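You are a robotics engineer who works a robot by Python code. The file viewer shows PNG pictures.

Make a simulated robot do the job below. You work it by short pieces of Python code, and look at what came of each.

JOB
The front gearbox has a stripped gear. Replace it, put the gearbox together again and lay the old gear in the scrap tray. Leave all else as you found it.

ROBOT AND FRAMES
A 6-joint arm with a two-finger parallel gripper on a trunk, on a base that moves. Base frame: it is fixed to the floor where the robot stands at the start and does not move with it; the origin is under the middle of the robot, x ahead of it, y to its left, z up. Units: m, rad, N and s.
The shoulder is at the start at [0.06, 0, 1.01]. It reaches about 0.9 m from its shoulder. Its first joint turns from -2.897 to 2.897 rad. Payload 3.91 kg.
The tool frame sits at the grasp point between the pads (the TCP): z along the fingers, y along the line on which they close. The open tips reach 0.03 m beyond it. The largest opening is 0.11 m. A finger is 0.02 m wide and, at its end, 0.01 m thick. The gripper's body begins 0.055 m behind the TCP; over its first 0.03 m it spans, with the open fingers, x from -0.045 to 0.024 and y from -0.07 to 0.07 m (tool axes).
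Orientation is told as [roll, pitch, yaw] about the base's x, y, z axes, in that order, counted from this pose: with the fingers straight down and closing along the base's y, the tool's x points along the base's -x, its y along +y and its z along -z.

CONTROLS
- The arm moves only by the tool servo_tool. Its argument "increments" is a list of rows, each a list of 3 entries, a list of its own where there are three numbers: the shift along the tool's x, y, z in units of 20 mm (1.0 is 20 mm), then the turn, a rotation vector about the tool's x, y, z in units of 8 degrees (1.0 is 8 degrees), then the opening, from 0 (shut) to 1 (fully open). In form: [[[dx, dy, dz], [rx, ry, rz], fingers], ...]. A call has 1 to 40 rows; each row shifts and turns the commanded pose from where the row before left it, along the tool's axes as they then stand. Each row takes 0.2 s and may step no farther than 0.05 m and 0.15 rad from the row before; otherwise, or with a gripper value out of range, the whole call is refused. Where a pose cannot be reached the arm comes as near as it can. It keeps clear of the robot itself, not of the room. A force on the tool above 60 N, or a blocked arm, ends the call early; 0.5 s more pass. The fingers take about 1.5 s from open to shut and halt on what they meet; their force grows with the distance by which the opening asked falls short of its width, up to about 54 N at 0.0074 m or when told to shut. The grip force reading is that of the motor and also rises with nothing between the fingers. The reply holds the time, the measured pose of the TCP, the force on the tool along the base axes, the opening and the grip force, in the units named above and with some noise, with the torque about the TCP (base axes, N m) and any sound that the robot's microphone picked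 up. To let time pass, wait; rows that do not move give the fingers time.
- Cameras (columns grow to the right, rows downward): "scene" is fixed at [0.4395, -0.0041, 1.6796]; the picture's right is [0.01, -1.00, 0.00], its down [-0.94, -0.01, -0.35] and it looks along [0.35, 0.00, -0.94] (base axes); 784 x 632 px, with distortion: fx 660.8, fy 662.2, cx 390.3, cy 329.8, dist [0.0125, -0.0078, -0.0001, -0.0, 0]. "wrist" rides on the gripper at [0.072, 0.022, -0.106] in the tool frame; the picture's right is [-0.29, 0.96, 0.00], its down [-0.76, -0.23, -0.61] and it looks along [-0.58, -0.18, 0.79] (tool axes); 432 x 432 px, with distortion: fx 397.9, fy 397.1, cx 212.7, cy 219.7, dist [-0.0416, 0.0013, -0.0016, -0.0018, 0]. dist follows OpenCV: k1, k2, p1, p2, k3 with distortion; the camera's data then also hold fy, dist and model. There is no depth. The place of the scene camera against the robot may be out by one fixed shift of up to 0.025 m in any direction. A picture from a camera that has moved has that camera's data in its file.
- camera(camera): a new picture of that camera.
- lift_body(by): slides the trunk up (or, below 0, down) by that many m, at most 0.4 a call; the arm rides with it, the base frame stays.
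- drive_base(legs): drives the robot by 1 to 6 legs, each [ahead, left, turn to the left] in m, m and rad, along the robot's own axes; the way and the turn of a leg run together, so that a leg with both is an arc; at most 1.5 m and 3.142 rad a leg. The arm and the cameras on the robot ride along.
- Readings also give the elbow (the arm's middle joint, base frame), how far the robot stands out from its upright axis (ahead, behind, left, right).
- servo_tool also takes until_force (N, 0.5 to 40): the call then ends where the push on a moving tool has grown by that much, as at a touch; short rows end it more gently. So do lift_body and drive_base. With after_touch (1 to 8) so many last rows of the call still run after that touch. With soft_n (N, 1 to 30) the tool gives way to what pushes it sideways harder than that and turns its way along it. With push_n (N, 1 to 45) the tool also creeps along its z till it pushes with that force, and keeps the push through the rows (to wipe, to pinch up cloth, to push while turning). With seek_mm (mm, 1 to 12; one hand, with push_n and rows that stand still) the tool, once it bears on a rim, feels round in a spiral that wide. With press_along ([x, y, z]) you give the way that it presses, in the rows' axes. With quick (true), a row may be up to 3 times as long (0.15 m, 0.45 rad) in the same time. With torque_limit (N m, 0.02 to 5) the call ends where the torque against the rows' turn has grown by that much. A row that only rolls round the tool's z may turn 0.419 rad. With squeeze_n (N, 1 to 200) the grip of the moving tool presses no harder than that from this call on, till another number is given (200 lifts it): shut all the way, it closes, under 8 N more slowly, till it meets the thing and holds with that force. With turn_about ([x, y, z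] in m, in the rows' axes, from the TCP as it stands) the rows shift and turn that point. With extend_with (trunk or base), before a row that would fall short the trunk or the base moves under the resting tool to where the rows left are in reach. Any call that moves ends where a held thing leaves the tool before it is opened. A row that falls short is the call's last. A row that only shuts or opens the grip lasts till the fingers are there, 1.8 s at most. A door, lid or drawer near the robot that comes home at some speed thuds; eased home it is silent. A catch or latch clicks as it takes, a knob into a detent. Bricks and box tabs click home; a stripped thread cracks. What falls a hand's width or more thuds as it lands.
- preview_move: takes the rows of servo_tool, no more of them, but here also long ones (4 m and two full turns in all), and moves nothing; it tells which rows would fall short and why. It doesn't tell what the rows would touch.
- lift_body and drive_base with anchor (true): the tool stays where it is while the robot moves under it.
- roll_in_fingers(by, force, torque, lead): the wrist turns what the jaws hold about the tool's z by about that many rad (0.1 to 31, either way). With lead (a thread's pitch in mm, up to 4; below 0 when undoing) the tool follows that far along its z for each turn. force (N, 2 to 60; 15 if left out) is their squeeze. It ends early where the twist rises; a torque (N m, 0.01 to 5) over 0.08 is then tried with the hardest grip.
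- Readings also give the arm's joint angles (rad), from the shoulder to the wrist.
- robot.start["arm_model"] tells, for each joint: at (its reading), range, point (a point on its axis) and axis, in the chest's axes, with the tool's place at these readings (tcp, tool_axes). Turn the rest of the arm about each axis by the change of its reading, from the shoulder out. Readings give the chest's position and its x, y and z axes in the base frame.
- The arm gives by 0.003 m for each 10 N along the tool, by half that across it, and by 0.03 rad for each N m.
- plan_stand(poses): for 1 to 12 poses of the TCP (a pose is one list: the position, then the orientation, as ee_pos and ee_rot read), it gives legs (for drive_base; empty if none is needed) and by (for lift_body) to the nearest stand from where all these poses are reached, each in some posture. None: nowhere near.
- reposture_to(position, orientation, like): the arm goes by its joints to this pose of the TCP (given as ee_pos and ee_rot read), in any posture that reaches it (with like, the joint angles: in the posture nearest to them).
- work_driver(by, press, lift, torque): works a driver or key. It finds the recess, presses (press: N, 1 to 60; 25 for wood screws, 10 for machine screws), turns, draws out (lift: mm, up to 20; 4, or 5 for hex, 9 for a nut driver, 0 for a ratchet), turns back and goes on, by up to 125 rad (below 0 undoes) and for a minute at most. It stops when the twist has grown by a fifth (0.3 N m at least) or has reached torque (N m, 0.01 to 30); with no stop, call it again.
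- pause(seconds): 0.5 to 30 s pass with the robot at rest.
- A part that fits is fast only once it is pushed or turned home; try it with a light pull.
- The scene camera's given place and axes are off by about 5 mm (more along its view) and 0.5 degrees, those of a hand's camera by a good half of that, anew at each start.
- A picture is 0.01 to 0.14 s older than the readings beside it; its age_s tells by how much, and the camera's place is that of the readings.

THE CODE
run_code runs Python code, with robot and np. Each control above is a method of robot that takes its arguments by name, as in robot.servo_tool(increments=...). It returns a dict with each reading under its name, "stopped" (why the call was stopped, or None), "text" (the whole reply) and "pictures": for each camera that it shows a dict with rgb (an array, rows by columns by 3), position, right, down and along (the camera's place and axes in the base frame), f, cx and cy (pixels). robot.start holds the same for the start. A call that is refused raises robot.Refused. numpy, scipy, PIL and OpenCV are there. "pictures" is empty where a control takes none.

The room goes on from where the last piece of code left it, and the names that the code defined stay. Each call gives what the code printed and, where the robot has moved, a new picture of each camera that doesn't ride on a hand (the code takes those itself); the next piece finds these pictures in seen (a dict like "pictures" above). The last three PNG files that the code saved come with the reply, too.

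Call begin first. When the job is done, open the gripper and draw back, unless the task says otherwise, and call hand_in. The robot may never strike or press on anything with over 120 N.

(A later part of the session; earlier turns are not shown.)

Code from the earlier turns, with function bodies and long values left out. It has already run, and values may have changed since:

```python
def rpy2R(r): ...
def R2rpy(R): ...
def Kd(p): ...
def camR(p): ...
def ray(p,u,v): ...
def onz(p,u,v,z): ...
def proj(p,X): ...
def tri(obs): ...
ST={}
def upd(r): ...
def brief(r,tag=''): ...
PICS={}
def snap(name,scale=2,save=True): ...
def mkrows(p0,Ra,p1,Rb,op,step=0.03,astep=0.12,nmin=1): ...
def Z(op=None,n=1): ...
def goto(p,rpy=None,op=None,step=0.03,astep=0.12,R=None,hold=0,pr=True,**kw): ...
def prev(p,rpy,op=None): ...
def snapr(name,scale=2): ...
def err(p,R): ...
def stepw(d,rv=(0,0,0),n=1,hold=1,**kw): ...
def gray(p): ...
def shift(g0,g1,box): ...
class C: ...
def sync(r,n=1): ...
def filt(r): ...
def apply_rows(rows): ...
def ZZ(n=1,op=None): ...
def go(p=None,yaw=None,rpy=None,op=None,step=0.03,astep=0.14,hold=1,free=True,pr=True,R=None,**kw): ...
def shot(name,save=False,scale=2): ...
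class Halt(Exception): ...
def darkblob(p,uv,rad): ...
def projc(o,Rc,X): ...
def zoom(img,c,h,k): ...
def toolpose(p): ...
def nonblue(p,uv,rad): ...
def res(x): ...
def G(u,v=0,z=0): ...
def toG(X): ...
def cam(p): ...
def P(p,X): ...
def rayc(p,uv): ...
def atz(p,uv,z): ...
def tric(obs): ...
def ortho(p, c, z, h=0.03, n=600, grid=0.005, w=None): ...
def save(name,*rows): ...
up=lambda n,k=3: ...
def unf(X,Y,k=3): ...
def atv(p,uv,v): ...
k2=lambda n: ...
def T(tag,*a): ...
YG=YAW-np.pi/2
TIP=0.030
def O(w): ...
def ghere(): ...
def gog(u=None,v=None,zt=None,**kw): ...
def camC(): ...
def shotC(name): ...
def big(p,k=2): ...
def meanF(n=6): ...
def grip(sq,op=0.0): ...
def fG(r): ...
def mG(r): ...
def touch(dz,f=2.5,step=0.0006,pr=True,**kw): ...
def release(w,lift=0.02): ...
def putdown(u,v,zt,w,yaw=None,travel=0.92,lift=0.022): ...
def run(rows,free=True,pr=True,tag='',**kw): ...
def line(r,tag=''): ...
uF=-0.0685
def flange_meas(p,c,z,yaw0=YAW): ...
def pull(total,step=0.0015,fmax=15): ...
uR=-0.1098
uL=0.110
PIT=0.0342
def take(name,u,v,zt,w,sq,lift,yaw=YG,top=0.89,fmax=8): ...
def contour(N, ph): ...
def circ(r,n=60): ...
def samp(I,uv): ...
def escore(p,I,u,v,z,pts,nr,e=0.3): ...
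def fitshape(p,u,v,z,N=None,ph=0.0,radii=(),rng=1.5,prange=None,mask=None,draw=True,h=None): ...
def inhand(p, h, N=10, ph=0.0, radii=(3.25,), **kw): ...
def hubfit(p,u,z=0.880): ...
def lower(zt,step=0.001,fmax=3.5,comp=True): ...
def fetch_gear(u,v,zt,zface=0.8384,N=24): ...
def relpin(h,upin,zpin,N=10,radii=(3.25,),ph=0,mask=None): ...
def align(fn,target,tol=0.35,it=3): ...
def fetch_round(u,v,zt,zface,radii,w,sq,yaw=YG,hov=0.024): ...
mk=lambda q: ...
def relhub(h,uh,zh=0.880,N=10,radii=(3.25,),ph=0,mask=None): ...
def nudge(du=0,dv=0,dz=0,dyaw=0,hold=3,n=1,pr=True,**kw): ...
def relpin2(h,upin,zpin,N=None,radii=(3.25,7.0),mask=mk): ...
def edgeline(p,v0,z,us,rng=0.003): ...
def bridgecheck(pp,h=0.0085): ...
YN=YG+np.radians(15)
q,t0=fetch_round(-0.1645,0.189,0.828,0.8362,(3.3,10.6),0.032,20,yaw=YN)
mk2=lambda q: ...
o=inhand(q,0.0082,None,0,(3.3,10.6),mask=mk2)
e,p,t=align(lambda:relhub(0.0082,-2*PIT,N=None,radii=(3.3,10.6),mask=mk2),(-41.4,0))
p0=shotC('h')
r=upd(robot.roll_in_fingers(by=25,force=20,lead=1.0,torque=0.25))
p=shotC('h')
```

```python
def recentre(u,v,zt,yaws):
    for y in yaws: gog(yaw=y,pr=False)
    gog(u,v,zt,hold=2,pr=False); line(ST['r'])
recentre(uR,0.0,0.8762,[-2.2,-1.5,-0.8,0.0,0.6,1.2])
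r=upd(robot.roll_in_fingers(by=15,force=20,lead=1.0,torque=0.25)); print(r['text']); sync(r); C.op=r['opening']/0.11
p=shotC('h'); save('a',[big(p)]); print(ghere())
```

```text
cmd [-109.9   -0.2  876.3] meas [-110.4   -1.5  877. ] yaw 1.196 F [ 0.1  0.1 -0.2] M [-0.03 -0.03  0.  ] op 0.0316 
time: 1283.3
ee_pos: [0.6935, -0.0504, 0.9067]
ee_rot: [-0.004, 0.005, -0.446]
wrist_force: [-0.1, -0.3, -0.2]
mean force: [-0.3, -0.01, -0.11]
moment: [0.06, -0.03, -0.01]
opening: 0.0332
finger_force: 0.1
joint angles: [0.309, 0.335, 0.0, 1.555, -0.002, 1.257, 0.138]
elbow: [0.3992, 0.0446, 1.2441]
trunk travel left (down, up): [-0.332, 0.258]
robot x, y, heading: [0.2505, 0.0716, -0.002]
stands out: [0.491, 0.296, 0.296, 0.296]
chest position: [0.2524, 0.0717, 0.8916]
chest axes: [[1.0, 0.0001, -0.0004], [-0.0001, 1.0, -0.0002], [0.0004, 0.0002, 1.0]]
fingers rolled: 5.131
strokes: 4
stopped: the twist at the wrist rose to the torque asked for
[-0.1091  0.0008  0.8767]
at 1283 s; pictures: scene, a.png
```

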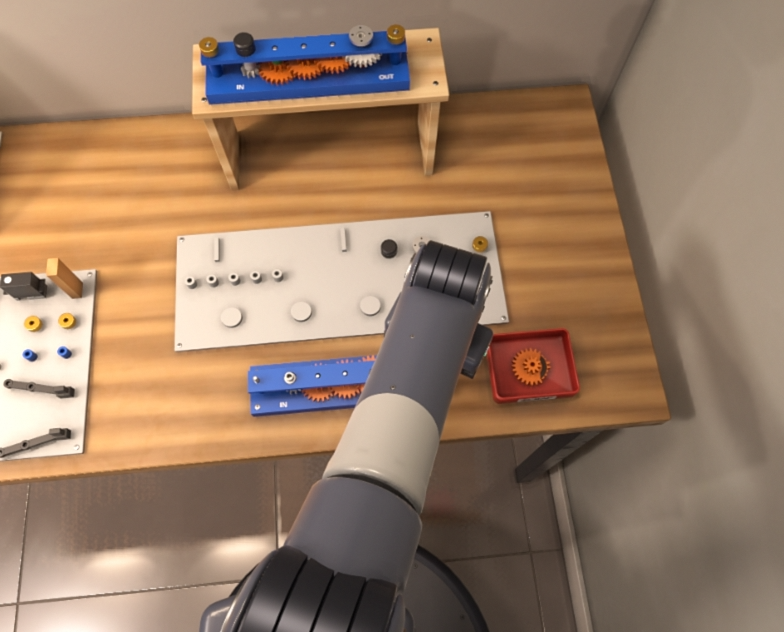

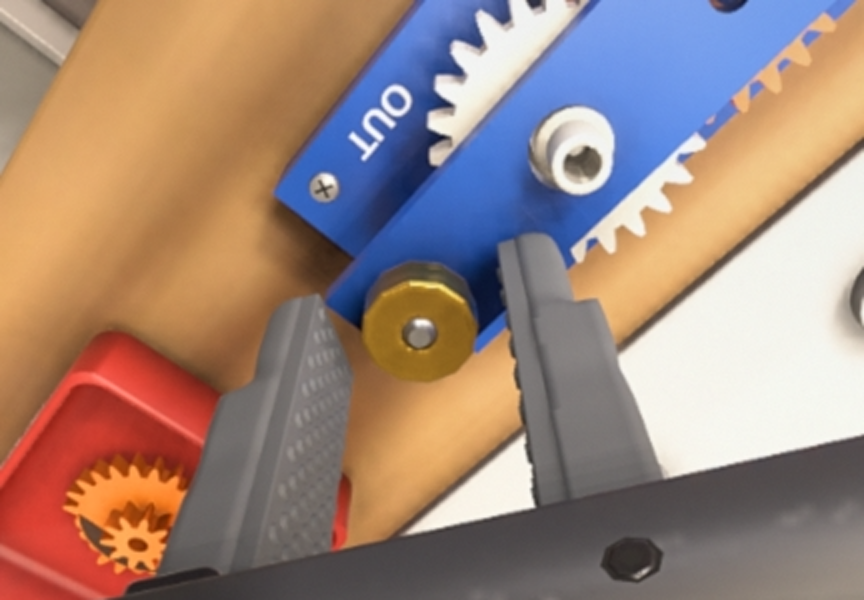

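```python
gog(zt=0.895,step=0.005,pr=False); gog(zt=0.91,pr=False); gog(yaw=YN,pr=False)
q,t0=fetch_round(-0.204,0.1855,0.828,0.8362,(3.3,10.6),0.032,20,yaw=YN)
o=inhand(q,0.0082,None,0,(3.3,10.6),mask=mk2); print(o[0])
gog(zt=0.915,pr=False); gog(0,0.05,0.915,pr=False); gog(uL+o[0][0]*1e-3,0.0003,0.915,yaw=YN+np.pi,pr=False); gog(zt=0.891,step=0.004,hold=3,until_force=2)
e,p,t=align(lambda:relhub(0.0082,2*PIT,N=None,radii=(3.3,10.6),mask=mk2),(41.5,0)); print(e)
save('a',[t0,o[1]],[big(p),t])
```

```text
found [-0.2028  0.1854] 7.26 tool [-0.2049  0.1857  0.8787]
 cmd [-203.2  185.2  828. ] meas [-204.7  184.1  828.4] yaw -1.204 F [-0.4  0.1 -0.1] M [-0.01  0.02  0.  ] op 0.0323 
meanF [-0.17, -0.03, 0.13] M [0.01, 0.01, 0.05] op 0.0198 gf 16.3 p [-0.2044  0.1841  0.8283] cmd [-0.2032  0.1852  0.828 ]
 cmd [-203.2  185.2  830. ] meas [-203.   185.9  828.9] yaw -1.204 F [ 0.2 -0.1 -0.4] M [ 0.02 -0.03  0.01] op 0.0198 
 cmd [-203.2  185.2  831.9] meas [-203.5  185.   830.6] yaw -1.204 F [-0.3 -0.2 -0.2] M [0.02 0.02 0.01] op 0.0198 
[  0.03  -0.37 -15.23]
 t 1315.0 p [0.6678, 0.1677, 0.9217] rot [-0.006, 0.003, 1.939] F [-0.2, -0.8, -0.6] M [0.01, 0.01, -0.03] op 0.0198 gf 16.3  
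axis [109.77  -0.23 899.61] inhand [   0.12    0.2  -195.19] hub [69.13  0.61] part-hub [40.76 -0.64]
 cmd [110.7   0.6 891. ] meas [110.6   0.7 890.6] yaw 1.939 F [-0.  -0.1 -0.3] M [ 0.   -0.01  0.  ] op 0.0198 
axis [110.81   0.72 899.35] inhand [   0.12    0.2  -195.47] hub [69.03  0.7 ] part-hub [41.89  0.22]
 cmd [110.4   0.5 891. ] meas [110.3   1.  888.8] yaw 1.941 F [ 0.1  0.1 -0.4] M [ 0.   -0.03  0.02] op 0.0198 
axis [109.92   0.44 898.34] inhand [   0.14    0.19 -195.27] hub [69.   0.8] part-hub [41.06 -0.17]
[0.4416638  0.17063289]
at 1317 s; pictures: scene, a.png
```

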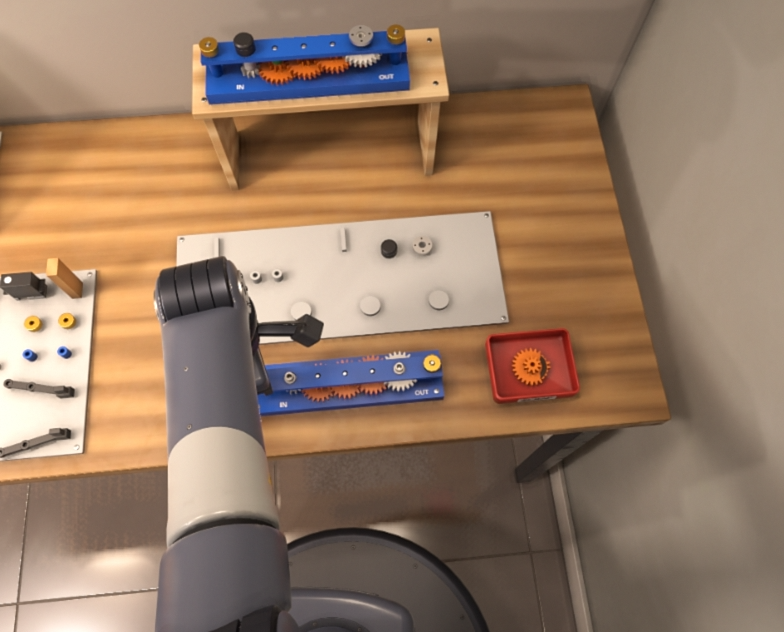

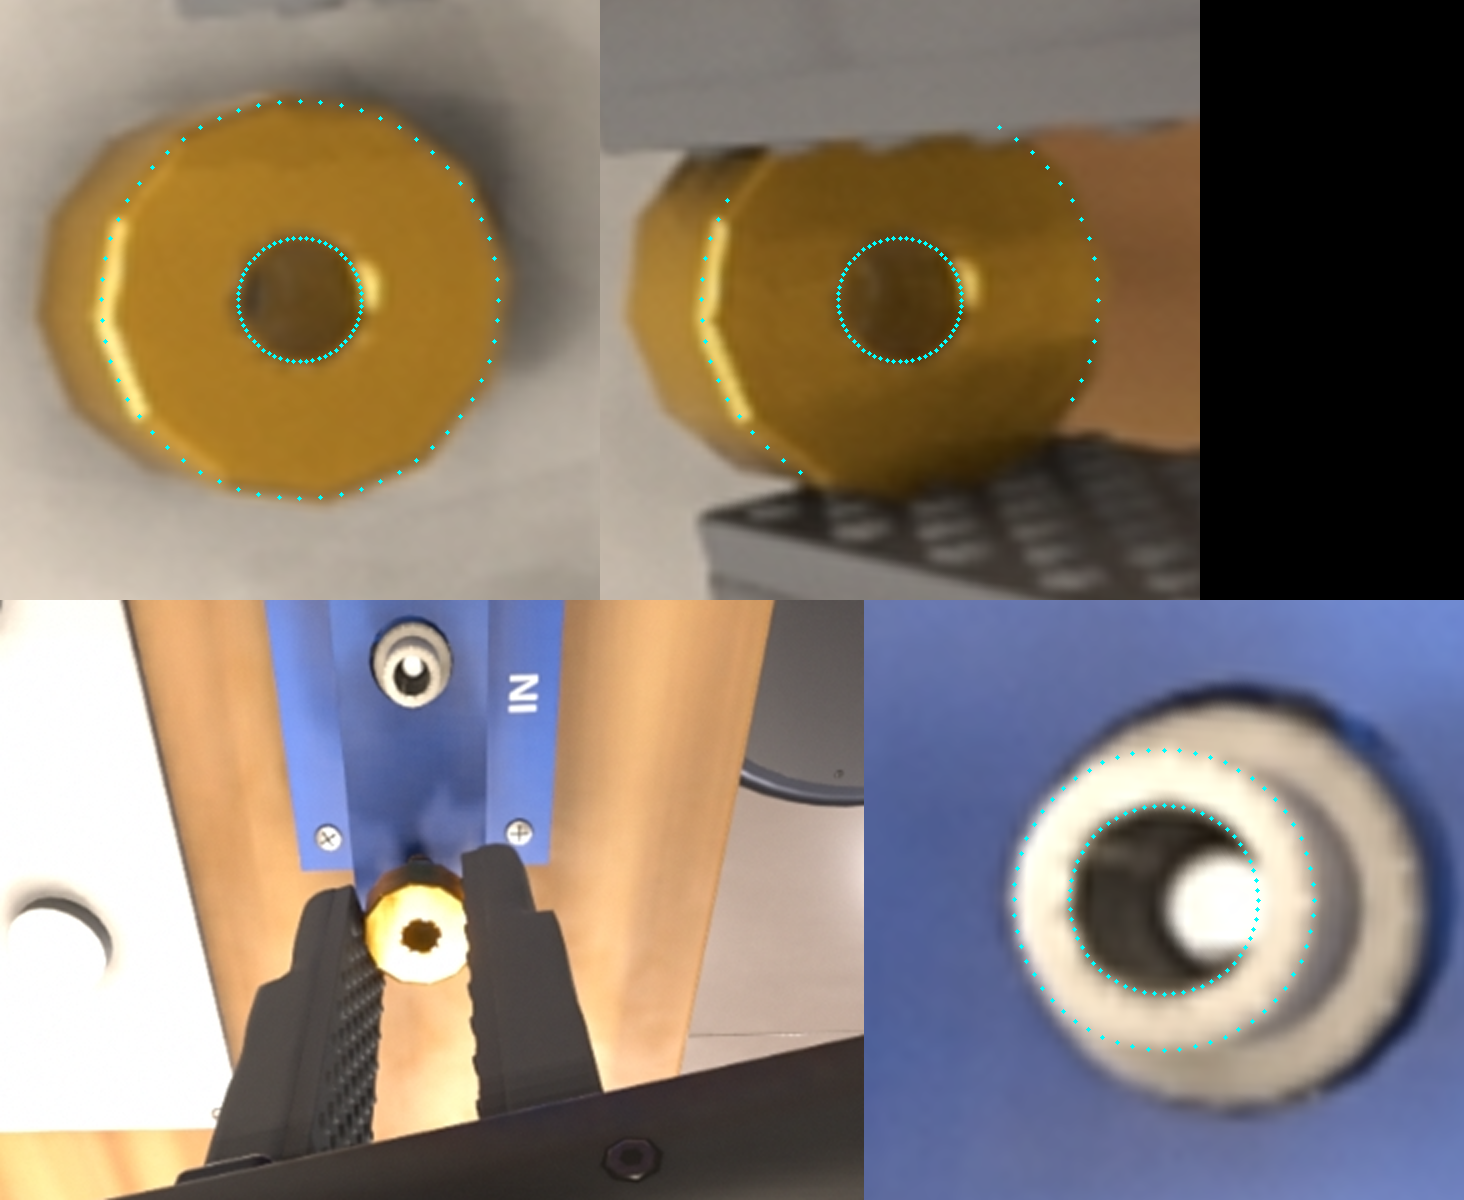

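```python
nudge(du=0.0001)
ok=lower(0.876,0.001,fmax=2.0)
p=shotC('h'); save('a',[big(p)])
```

```text
cmd [110.5   0.5 891. ] meas [111.5   1.3 890.7] yaw 1.94 F [-0.5  0.1 -0.3] M [-0.    0.03  0.02] op 0.0198 
 cmd [110.5   0.5 890. ] meas [109.7   0.5 889.4] yaw 1.94 F [ 0.1 -0.1 -0.4] M [0.01 0.05 0.  ] op 0.0198 
 cmd [110.5   0.5 889. ] meas [110.7   0.6 889.1] yaw 1.94 F [ 0.4  0.  -0.2] M [ 0.    0.   -0.02] op 0.0198 
 cmd [110.5   0.5 887.9] meas [110.1  -0.5 886. ] yaw 1.94 F [ 0.   0.1 -0.2] M [ 0.01 -0.01 -0.04] op 0.0198 
 cmd [110.5   0.5 886.7] meas [110.    1.3 885. ] yaw 1.94 F [ 0.3  0.1 -0.3] M [ 0.04 -0.01  0.01] op 0.0198 
 cmd [110.5   0.5 885.7] meas [109.   -0.3 884.6] yaw 1.94 F [ 0.5 -0.1 -0. ] M [-0.01  0.02  0.02] op 0.0198 
 cmd [110.5   0.5 884.7] meas [110.   -0.6 885.2] yaw 1.94 F [-0.3 -0.2 -0. ] M [-0.03 -0.02  0.  ] op 0.0198 
 cmd [110.5   0.5 883.7] meas [110.3   0.3 883.3] yaw 1.941 F [ 0.2 -0.7 -0.1] M [-0.    0.01  0.03] op 0.0198 
 cmd [110.5   0.5 882.6] meas [111.    0.8 882.2] yaw 1.941 F [ 0.4 -0.1 -0. ] M [0.01 0.   0.  ] op 0.0198 
 cmd [110.5   0.5 881.6] meas [109.9   0.1 881.1] yaw 1.941 F [ 0.2 -0.5 -0.3] M [ 0.05  0.02 -0.02] op 0.0198 
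 cmd [110.5   0.5 880.5] meas [111.    0.4 879.6] yaw 1.941 F [ 0.1 -0.4 -0.2] M [ 0.01 -0.01  0.01] op 0.0198 
 cmd [110.5   0.5 879.6] meas [111.    0.1 880.1] yaw 1.941 F [ 0.2 -0.5  0.2] M [0.03 0.02 0.  ] op 0.0198 
 cmd [110.5   0.5 878.6] meas [110.5   0.7 878.4] yaw 1.941 F [ 0.9 -2.   0.6] M [0.03 0.03 0.  ] op 0.0198 
 cmd [110.5   0.3 877.6] meas [110.4   0.7 878.4] yaw 1.941 F [ 1.5 -1.7  3. ] M [ 0.09 -0.01  0.03] op 0.0198 
resistance
at 1333 s; pictures: scene, a.png
```

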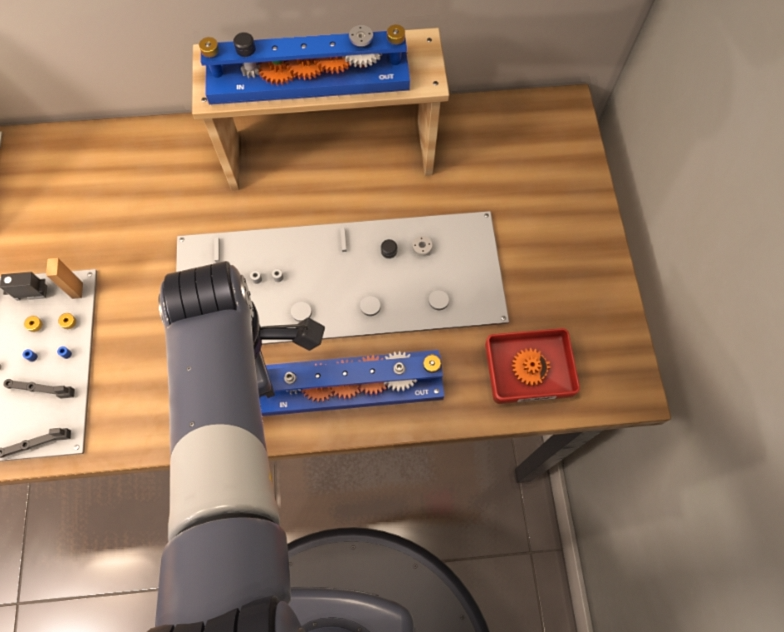

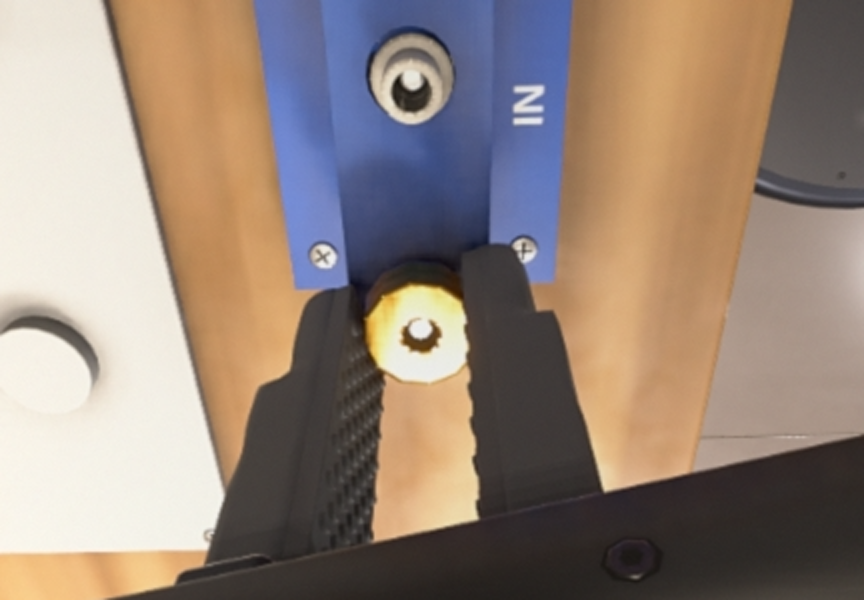

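```python
nudge(dz=0.001,du=0.0001,dv=-0.0001)
r=upd(robot.roll_in_fingers(by=25,force=20,lead=1.0,torque=0.25)); print(r['text'][-200:]); sync(r); C.op=r['opening']/0.11; print(ghere(),r['ee_rot'])
p0=shotC('h')
if not r['stopped']:
    y=R2rpy(C.R)[2]; recentre(uL+0.0005,0.0003,0.8762,list(np.linspace(y,1.5,7)[1:]))
    r=upd(robot.roll_in_fingers(by=15,force=20,lead=1.0,torque=0.25)); print(r['text'][-200:]); sync(r); C.op=r['opening']/0.11; print(ghere(),r['ee_rot'])
p=shotC('h'); save('a',[big(p0),big(p)])
```

```text
cmd [110.6   0.2 878.6] meas [110.4   0.7 878.4] yaw 1.941 F [ 2.  -1.   1.3] M [0.03 0.05 0.01] op 0.0198 
stands out: [0.506, 0.296, 0.296, 0.296]
chest position: [0.2512, 0.0711, 0.8911]
chest axes: [[1.0, 0.0001, -0.0004], [-0.0001, 1.0, -0.0006], [0.0004, 0.0006, 1.0]]
fingers rolled: 23.038
strokes: 8
[ 0.1088 -0.0007  0.8744] [-0.008, 0.002, -2.265]
 cmd [110.5   0.3 876.2] meas [110.8   0.4 876.4] yaw 1.5 F [ 0.1 -0.3 -0.5] M [ 0.02 -0.02 -0.02] op 0.0315 
2513, 0.0711, 0.8911]
chest axes: [[1.0, 0.0001, -0.0004], [-0.0001, 1.0, -0.0006], [0.0004, 0.0006, 1.0]]
fingers rolled: 3.142
strokes: 3
stopped: the twist at the wrist rose to the torque asked for
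[0.1099 0.0014 0.876 ] [-0.006, -0.005, -1.858]
at 1428 s; pictures: scene, a.png
```

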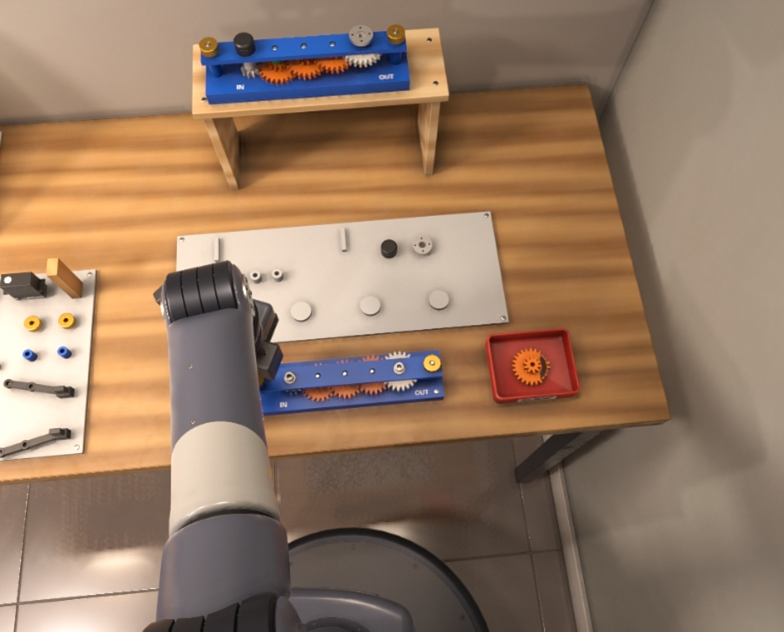

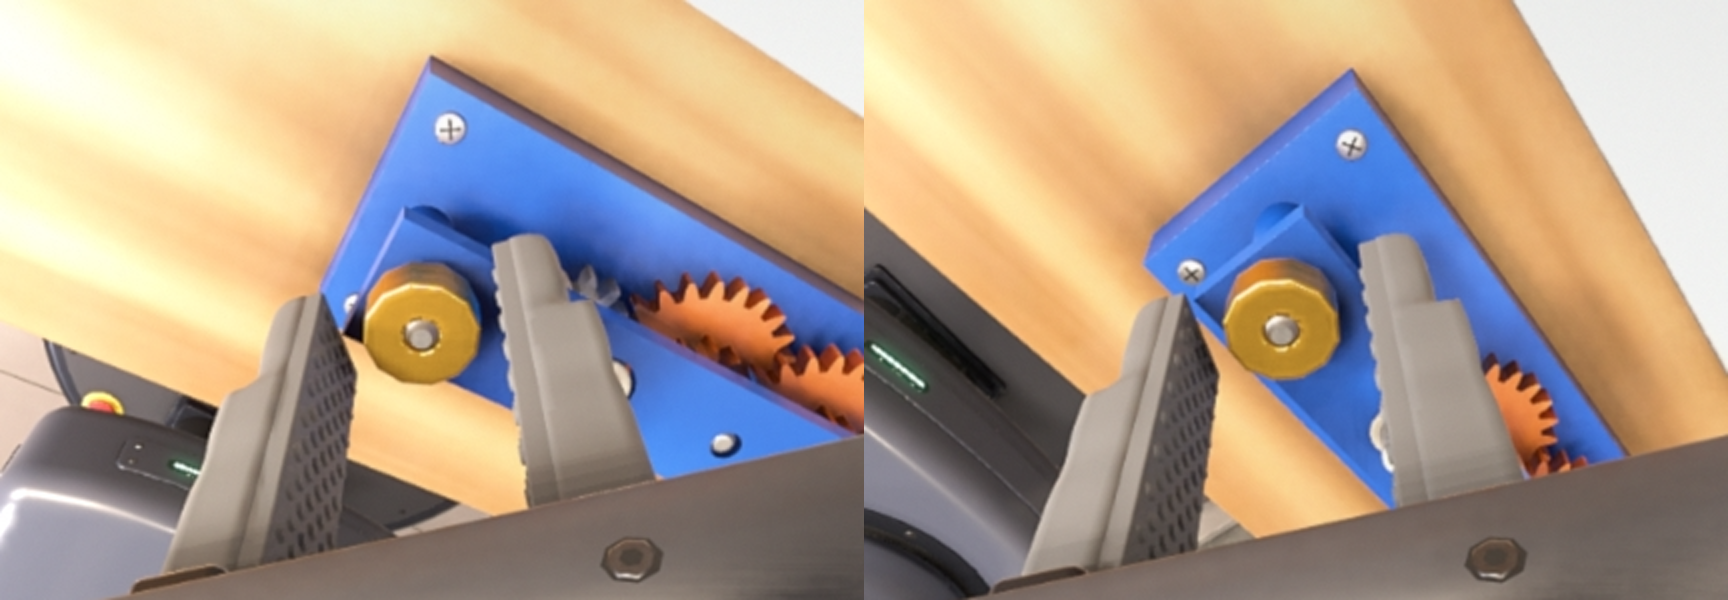

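```python
gog(zt=0.895,step=0.005,pr=False); gog(zt=0.91,pr=False); gog(yaw=YG,pr=False)
q,t0=fetch_round(-0.1212,0.190,0.829,0.8362,(5.2,14.0),0.038,35)
def flange_in(pp,h):
    pt,Rt=pp['tool']; ax=toG(pt+Rt@np.array([0,0,TIP-h])); c,rad=flange_meas(pp,G(*ax),ax[2]); return ax,c,rad
ax,c,rad=flange_in(q,0.0075); print(((c-ax)*1e3).round(2),rad.round(5))
ax0,c0,rad0=flange_in(PICS['flange_hand'],0.0075); print('ref',((c0-ax0)*1e3).round(2),rad0.round(5))
gog(zt=0.92,pr=False); gog(uF-0.012,0.0,0.92,hold=2,pr=False); gog(zt=0.905,hold=3,pr=False)
pp=shotC('h'); hb=hubfit(pp,uF); h3=fitshape(pp,-PIT,0,0.8717,None,0,(3.5,),h=0.008)
rel=(np.array(hb[:2])-np.array(h3[:2]))*1e3; print('hub',np.round(hb[:2],4),'hole3',np.round(h3[:2],4),rel)
save('a',[big(q),t0],[big(pp),hb[4]]); save('b',h3[4])
```

```text
found [-0.1208  0.191 ] 8.59 tool [-0.1212  0.19    0.8784]
 cmd [-120.7  191.   829.2] meas [-120.   191.1  830.9] yaw -1.457 F [0.4 0.6 0.1] M [-0.02  0.02 -0.01] op 0.0378 
meanF [-0.05, -0.08, -0.24] M [0.01, 0.0, -0.02] op 0.0265 gf 31.3 p [-0.1216  0.1919  0.8291] cmd [-0.1207  0.191   0.8292]
 cmd [-120.7  191.   831.3] meas [-120.3  192.   832.7] yaw -1.46 F [-0.2  0.1  0.2] M [-0.01 -0.    0.  ] op 0.0265 
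 cmd [-120.7  191.   833.3] meas [-119.5  191.5  833.2] yaw -1.46 F [ 0.2  0.2 -0.1] M [0.04 0.01 0.04] op 0.0265 
[ 0.48 -0.04  0.  ] [0.00997 0.00988 0.0101  0.00986]
ref [-0.09 -0.15  0.  ] [0.01    0.00993 0.01004 0.00996]
hub [-0.0683 -0.0003] hole3 [-0.0343 -0.0002] [-34.04567125  -0.09800586]
at 1449 s; pictures: scene, a.png, b.png
```

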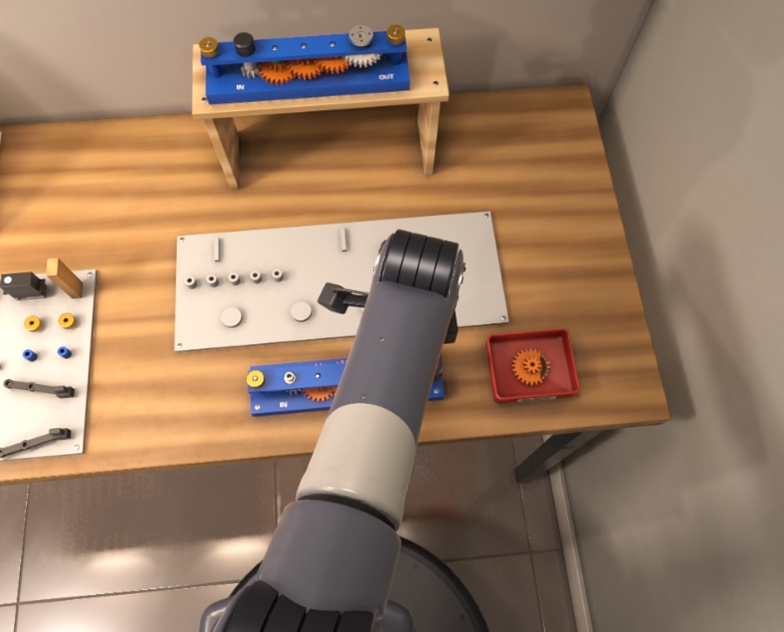

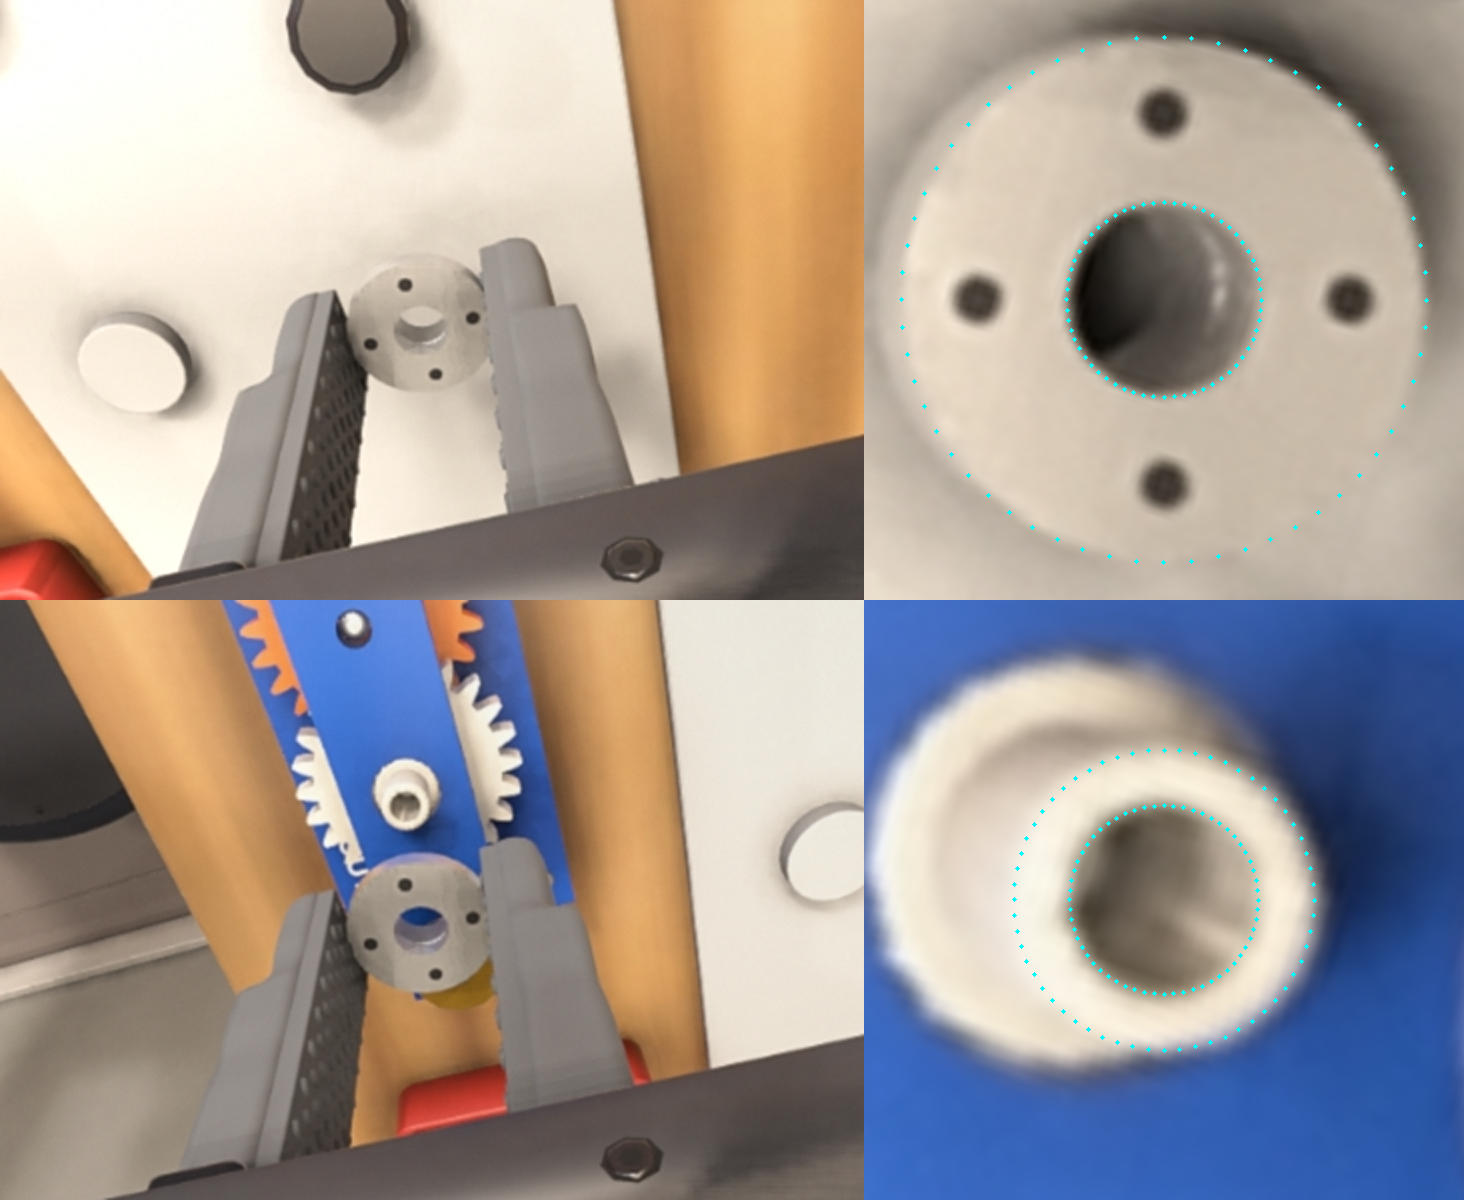

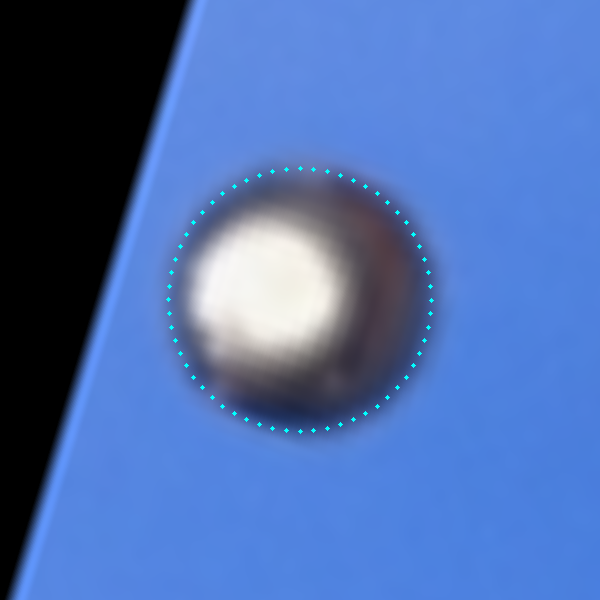

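```python
def relflange():
    pp=shotC('h'); ax,c,rad=flange_in(pp,0.0071); h3=fitshape(pp,-PIT,0,0.8717,None,0,(3.5,),h=0.008)
    d=(c[:2]-np.array(h3[:2]))*1e3; print('axis',(ax*1e3).round(2),'inhand',((c-ax)*1e3).round(2),'hole3',np.round(h3[:2],4),'d',d.round(2)); return d,pp,h3[4]
gog(uF-0.0002,0,0.90,pr=False); gog(zt=0.887,step=0.003,hold=3,until_force=2)
e,p,t=align(relflange,rel,tol=0.25); print(e)
ok=lower(0.876,0.001,fmax=2.5)
q=shotC('h'); save('a',[big(p),big(q)],[big(PICS['flange_on'])])
```

```text
t 1451.3 p [0.6888, -0.0114, 0.9175] rot [-0.002, 0.002, -1.46] F [0.1, -0.1, -0.2] M [-0.01, 0.01, -0.03] op 0.0265 gf 31.7  
axis [-68.83  -0.12 894.35] inhand [ 0.29 -0.06  0.  ] hole3 [-0.0351 -0.0006] d [-33.41   0.41]
 cmd [-69.3  -0.4 887. ] meas [-68.4  -0.6 885.9] yaw -1.46 F [-0.4 -0.2 -0.2] M [ 0.01 -0.01 -0.03] op 0.0265 
axis [-69.12  -0.27 893.75] inhand [ 0.29 -0.06  0.  ] hole3 [-0.0345  0.    ] d [-34.34  -0.36]
 cmd [-69.1  -0.2 887. ] meas [-68.4  -0.6 885.9] yaw -1.46 F [-0.4  0.1  0.2] M [ 0.05 -0.    0.02] op 0.0265 
axis [-69.    -0.17 893.75] inhand [ 0.29 -0.06  0.  ] hole3 [-0.0345  0.0001] d [-34.21  -0.3 ]
[0.1663897  0.19932635]
 cmd [-69.1  -0.2 885.9] meas [-68.2  -0.2 885.5] yaw -1.46 F [ 0.3 -0.2 -0.1] M [0.04 0.   0.01] op 0.0265 
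 cmd [-69.1  -0.2 885. ] meas [-70.3  -0.4 885.3] yaw -1.46 F [-0.  -0.2 -0.1] M [-0.03 -0.02 -0.01] op 0.0265 
 cmd [-69.1  -0.2 883.9] meas [-68.4   0.1 883.6] yaw -1.46 F [0.2 0.2 0. ] M [-0.    0.01  0.  ] op 0.0265 
 cmd [-69.1  -0.2 883. ] meas [-69.3  -0.  883.2] yaw -1.46 F [0.  0.3 0.4] M [ 0.01 -0.02  0.  ] op 0.0265 
 cmd [-69.1  -0.2 881.9] meas [-68.6  -0.4 881.2] yaw -1.46 F [-0.3  0.1 -0.1] M [-0.01 -0.    0.  ] op 0.0265 
 cmd [-69.1  -0.2 880.9] meas [-69.8  -0.6 880.6] yaw -1.46 F [0.5 0.2 0.1] M [0.01 0.03 0.  ] op 0.0265 
 cmd [-69.1  -0.2 880. ] meas [-68.7   1.1 880.9] yaw -1.46 F [ 0.2  0.2 -0.1] M [ 0.03 -0.01 -0.02] op 0.0265 
 cmd [-69.1  -0.2 879. ] meas [-69.9   0.3 879.1] yaw -1.46 F [ 1.  -0.2  0.2] M [ 0.04  0.07 -0.01] op 0.0265 
 cmd [-69.1  -0.2 878. ] meas [-69.2   0.4 879.1] yaw -1.46 F [ 0.3  0.3 -0.2] M [-0.01  0.01  0.03] op 0.0265 
 cmd [-69.1  -0.2 877.1] meas [-69.    1.2 878. ] yaw -1.46 F [ 0.1  0.1 -0.2] M [ 0.02 -0.01 -0.01] op 0.0265 
 cmd [-69.1  -0.2 876.1] meas [-69.5  -0.2 875.9] yaw -1.46 F [0.  0.2 1.7] M [0.01 0.05 0.  ] op 0.0265
at 1465 s; pictures: scene, a.png
```

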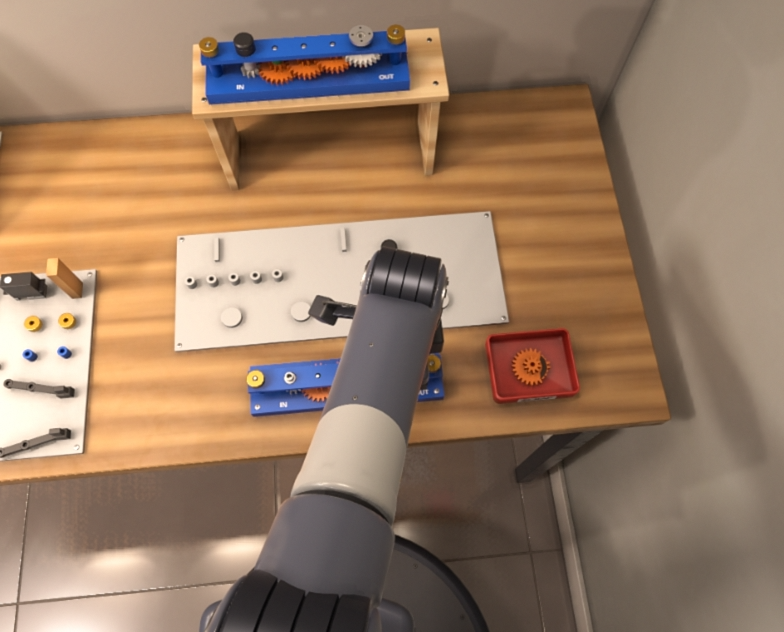

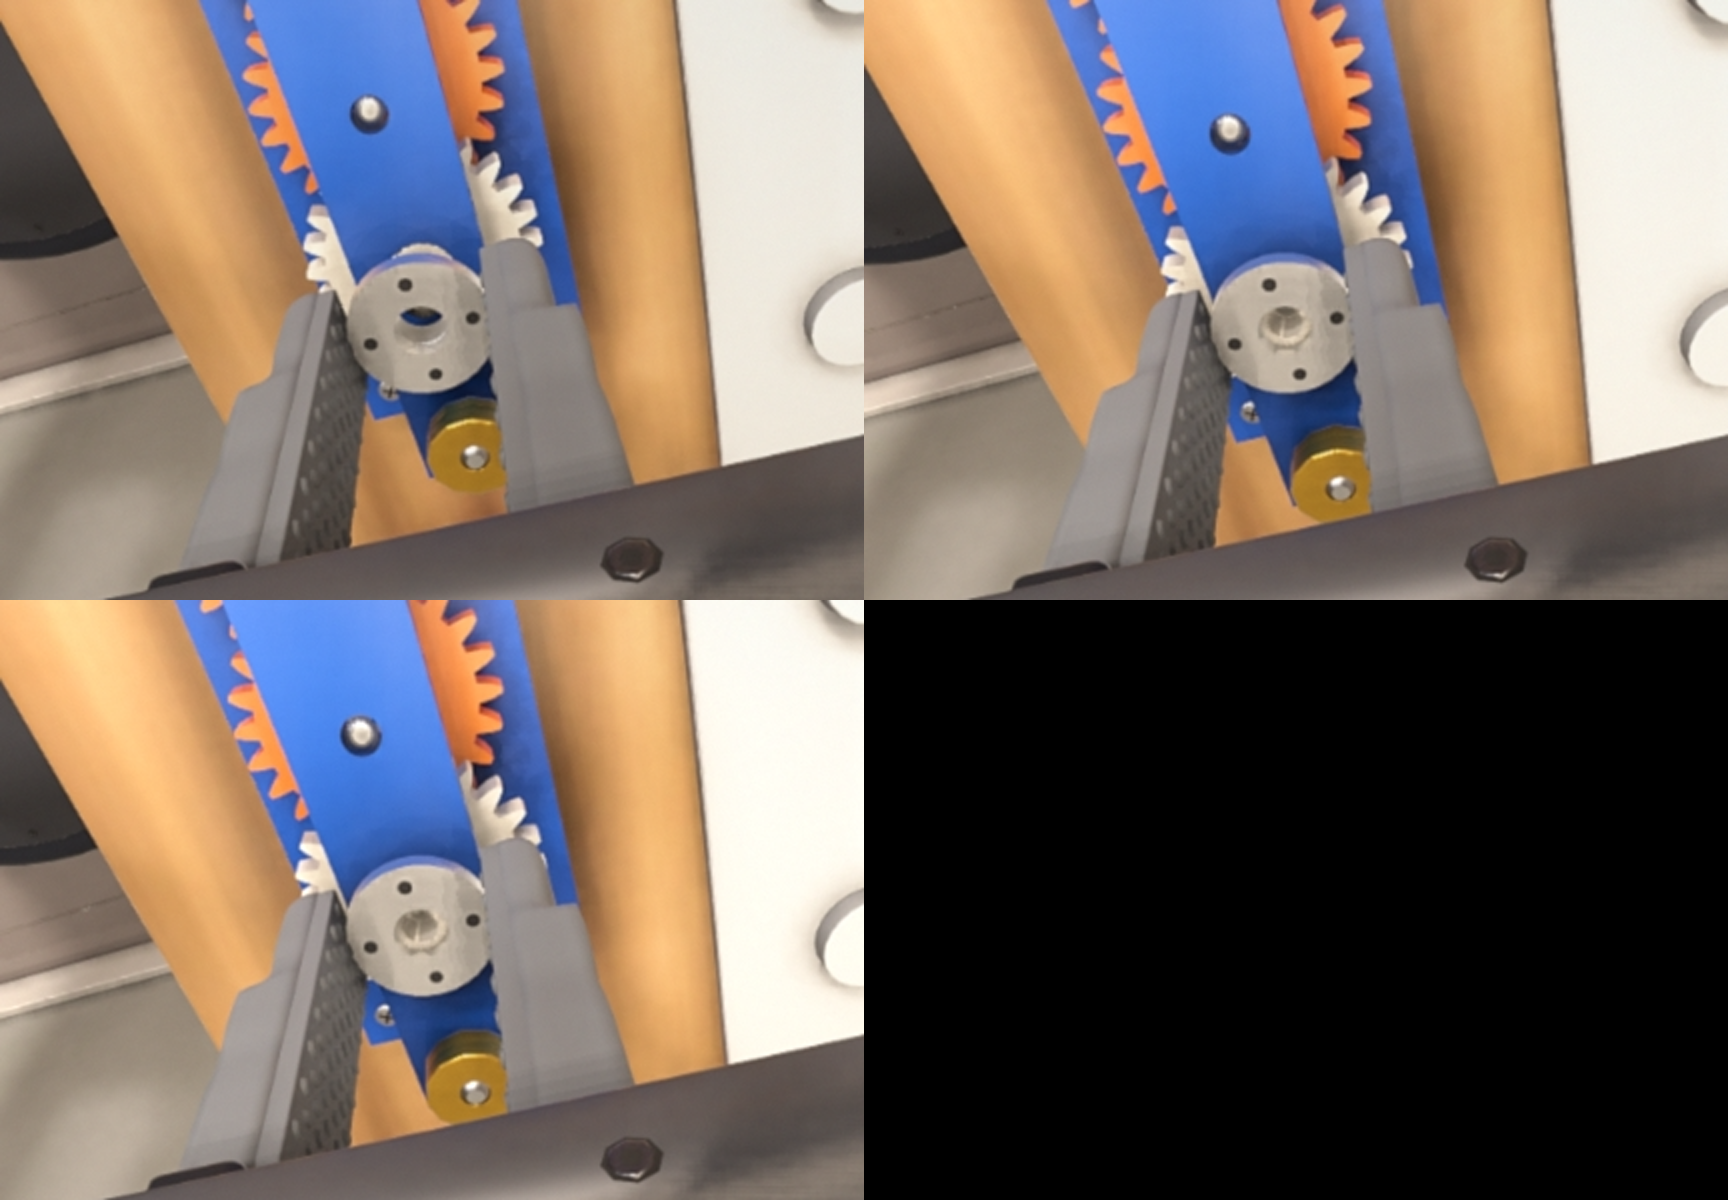

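```python
def heard(r): return [l for l in r['text'].split('\n') if 'heard' in l]
def presshome(fmax=22,n=10):
    for i in range(n):
        r=nudge(dz=-0.0008,hold=4)
        if heard(r) or fG(r)[2]>fmax: break
    return r
r=presshome()
q=shotC('h'); save('a',[big(PICS['flange_on']),big(q)])
```

```text
cmd [-69.1  -0.2 875.3] meas [-69.7   0.  876. ] yaw -1.46 F [1.8 0.1 4.1] M [-0.03  0.05 -0.03] op 0.0265  heard: snap
at 1466 s; pictures: scene, a.png
```

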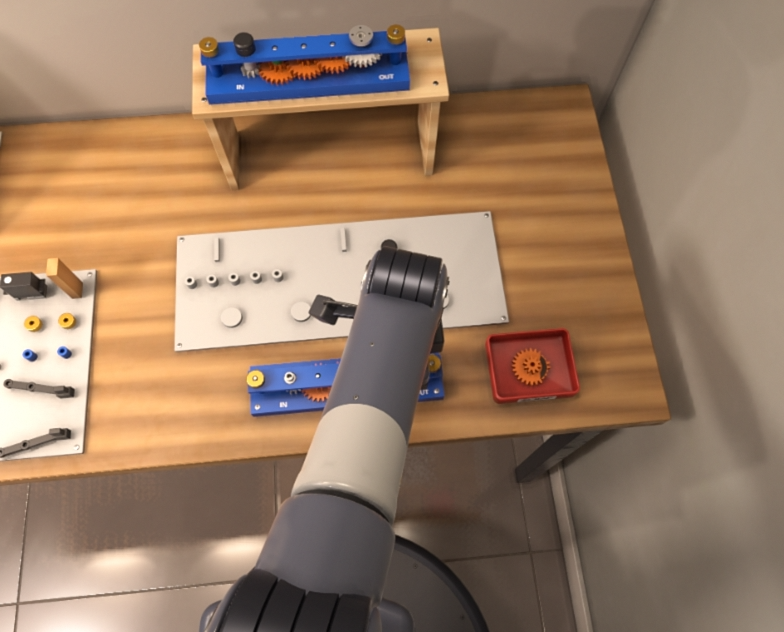

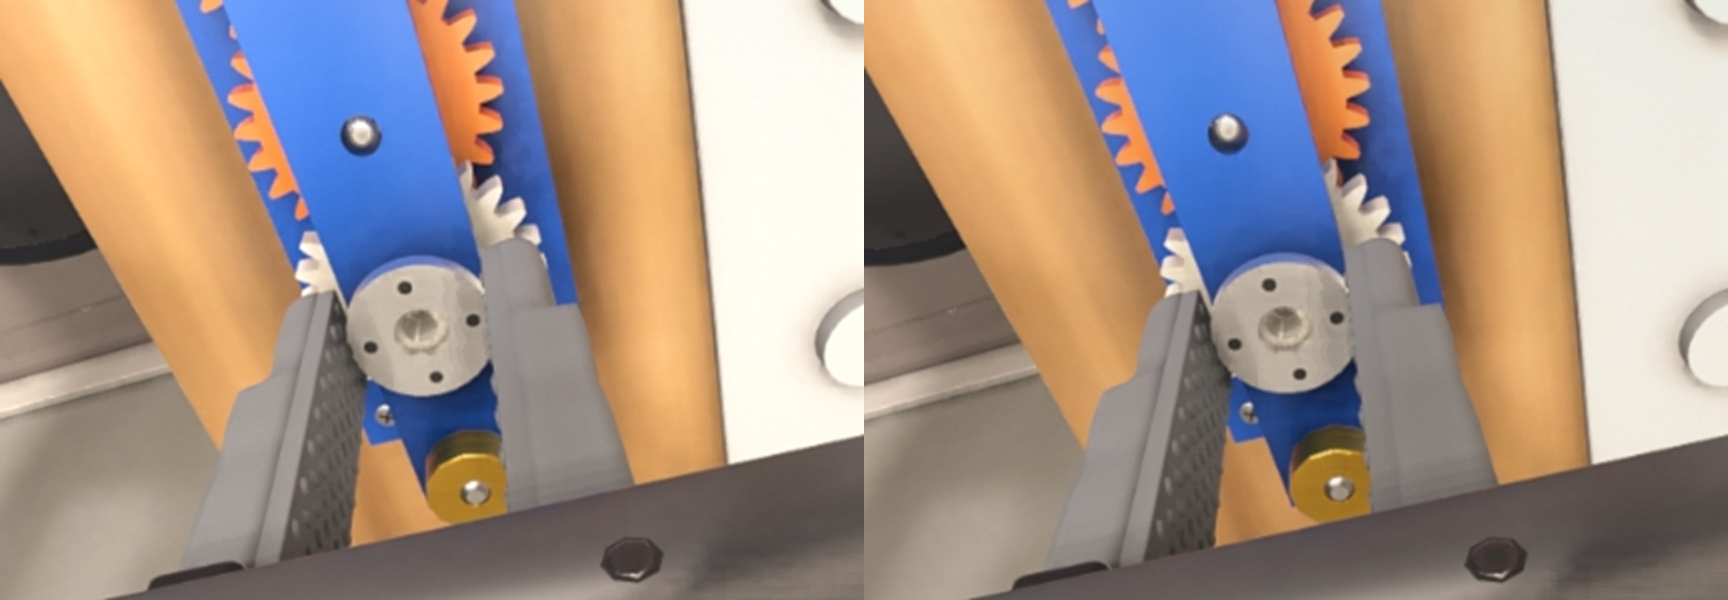

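```python
r=nudge(dz=-0.001,hold=4); r=nudge(dz=0.002,hold=4)
z0=ghere()[2]
for i in range(8):
    r=nudge(dz=0.0005,hold=5)
    if fG(r)[2]<-1.5 or heard(r): break
r=nudge(dz=z0-ghere()[2]-0.0008,hold=5)
release(0.040,0.03); q=shotC('h'); print(flange_meas(q,G(uF),0.8833)); save('a',[big(q)])
```

```text
cmd [-69.1  -0.2 874.3] meas [-69.7  -0.2 876. ] yaw -1.456 F [1.9 0.9 5.9] M [-0.07  0.06 -0.01] op 0.0265 
 cmd [-69.1  -0.2 876.3] meas [-69.9   0.1 876.1] yaw -1.457 F [2.2 0.1 1.3] M [0.03 0.11 0.01] op 0.0265 
 cmd [-69.1  -0.2 876.8] meas [-69.8   0.  876.4] yaw -1.457 F [1.  0.3 0.1] M [0.01 0.08 0.01] op 0.0265 
 cmd [-69.1  -0.2 877.3] meas [-69.8   0.1 876.3] yaw -1.457 F [ 1.9 -0.1  0.3] M [ 0.02  0.05 -0.01] op 0.0265 
 cmd [-69.1  -0.2 877.8] meas [-68.9  -0.2 878.7] yaw -1.457 F [ 0.3  0.2 -0.2] M [-0.05 -0.03  0.04] op 0.0265 
 cmd [-69.1  -0.2 878.3] meas [-69.3   0.2 879.2] yaw -1.457 F [ 1.2  0.1 -0.6] M [-0.03  0.07  0.01] op 0.0265 
 cmd [-69.1  -0.2 878.8] meas [-69.3  -0.  878.7] yaw -1.457 F [ 0.5  1.4 -1.4] M [-0.05  0.   -0.02] op 0.0265 
 cmd [-69.1  -0.2 879.3] meas [-69.6   0.3 878.7] yaw -1.457 F [ 1.8 -0.3 -2.3] M [-0.02  0.04 -0.02] op 0.0265 
 cmd [-69.1  -0.2 875.5] meas [-70.1  -0.8 876.9] yaw -1.457 F [2.6 1.3 2. ] M [-0.07  0.07 -0.01] op 0.0265 
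open cmd [-69.1  -0.2 875.5] meas [-70.4   0.8 875.6] yaw -1.457 F [0.5 0.2 0.8] M [ 0.   -0.04 -0.03] op 0.0399 
up cmd [-69.1  -0.2 905.5] meas [-69.7  -0.1 905.9] yaw -1.457 F [-0.1 -0.2 -0.1] M [0.02 0.   0.  ] op 0.0399 
(array([-0.06873316,  0.00004631,  0.8833    ]), array([0.00995623, 0.00994361, 0.00995446, 0.00993727]))
at 1481 s; pictures: scene, a.png
```

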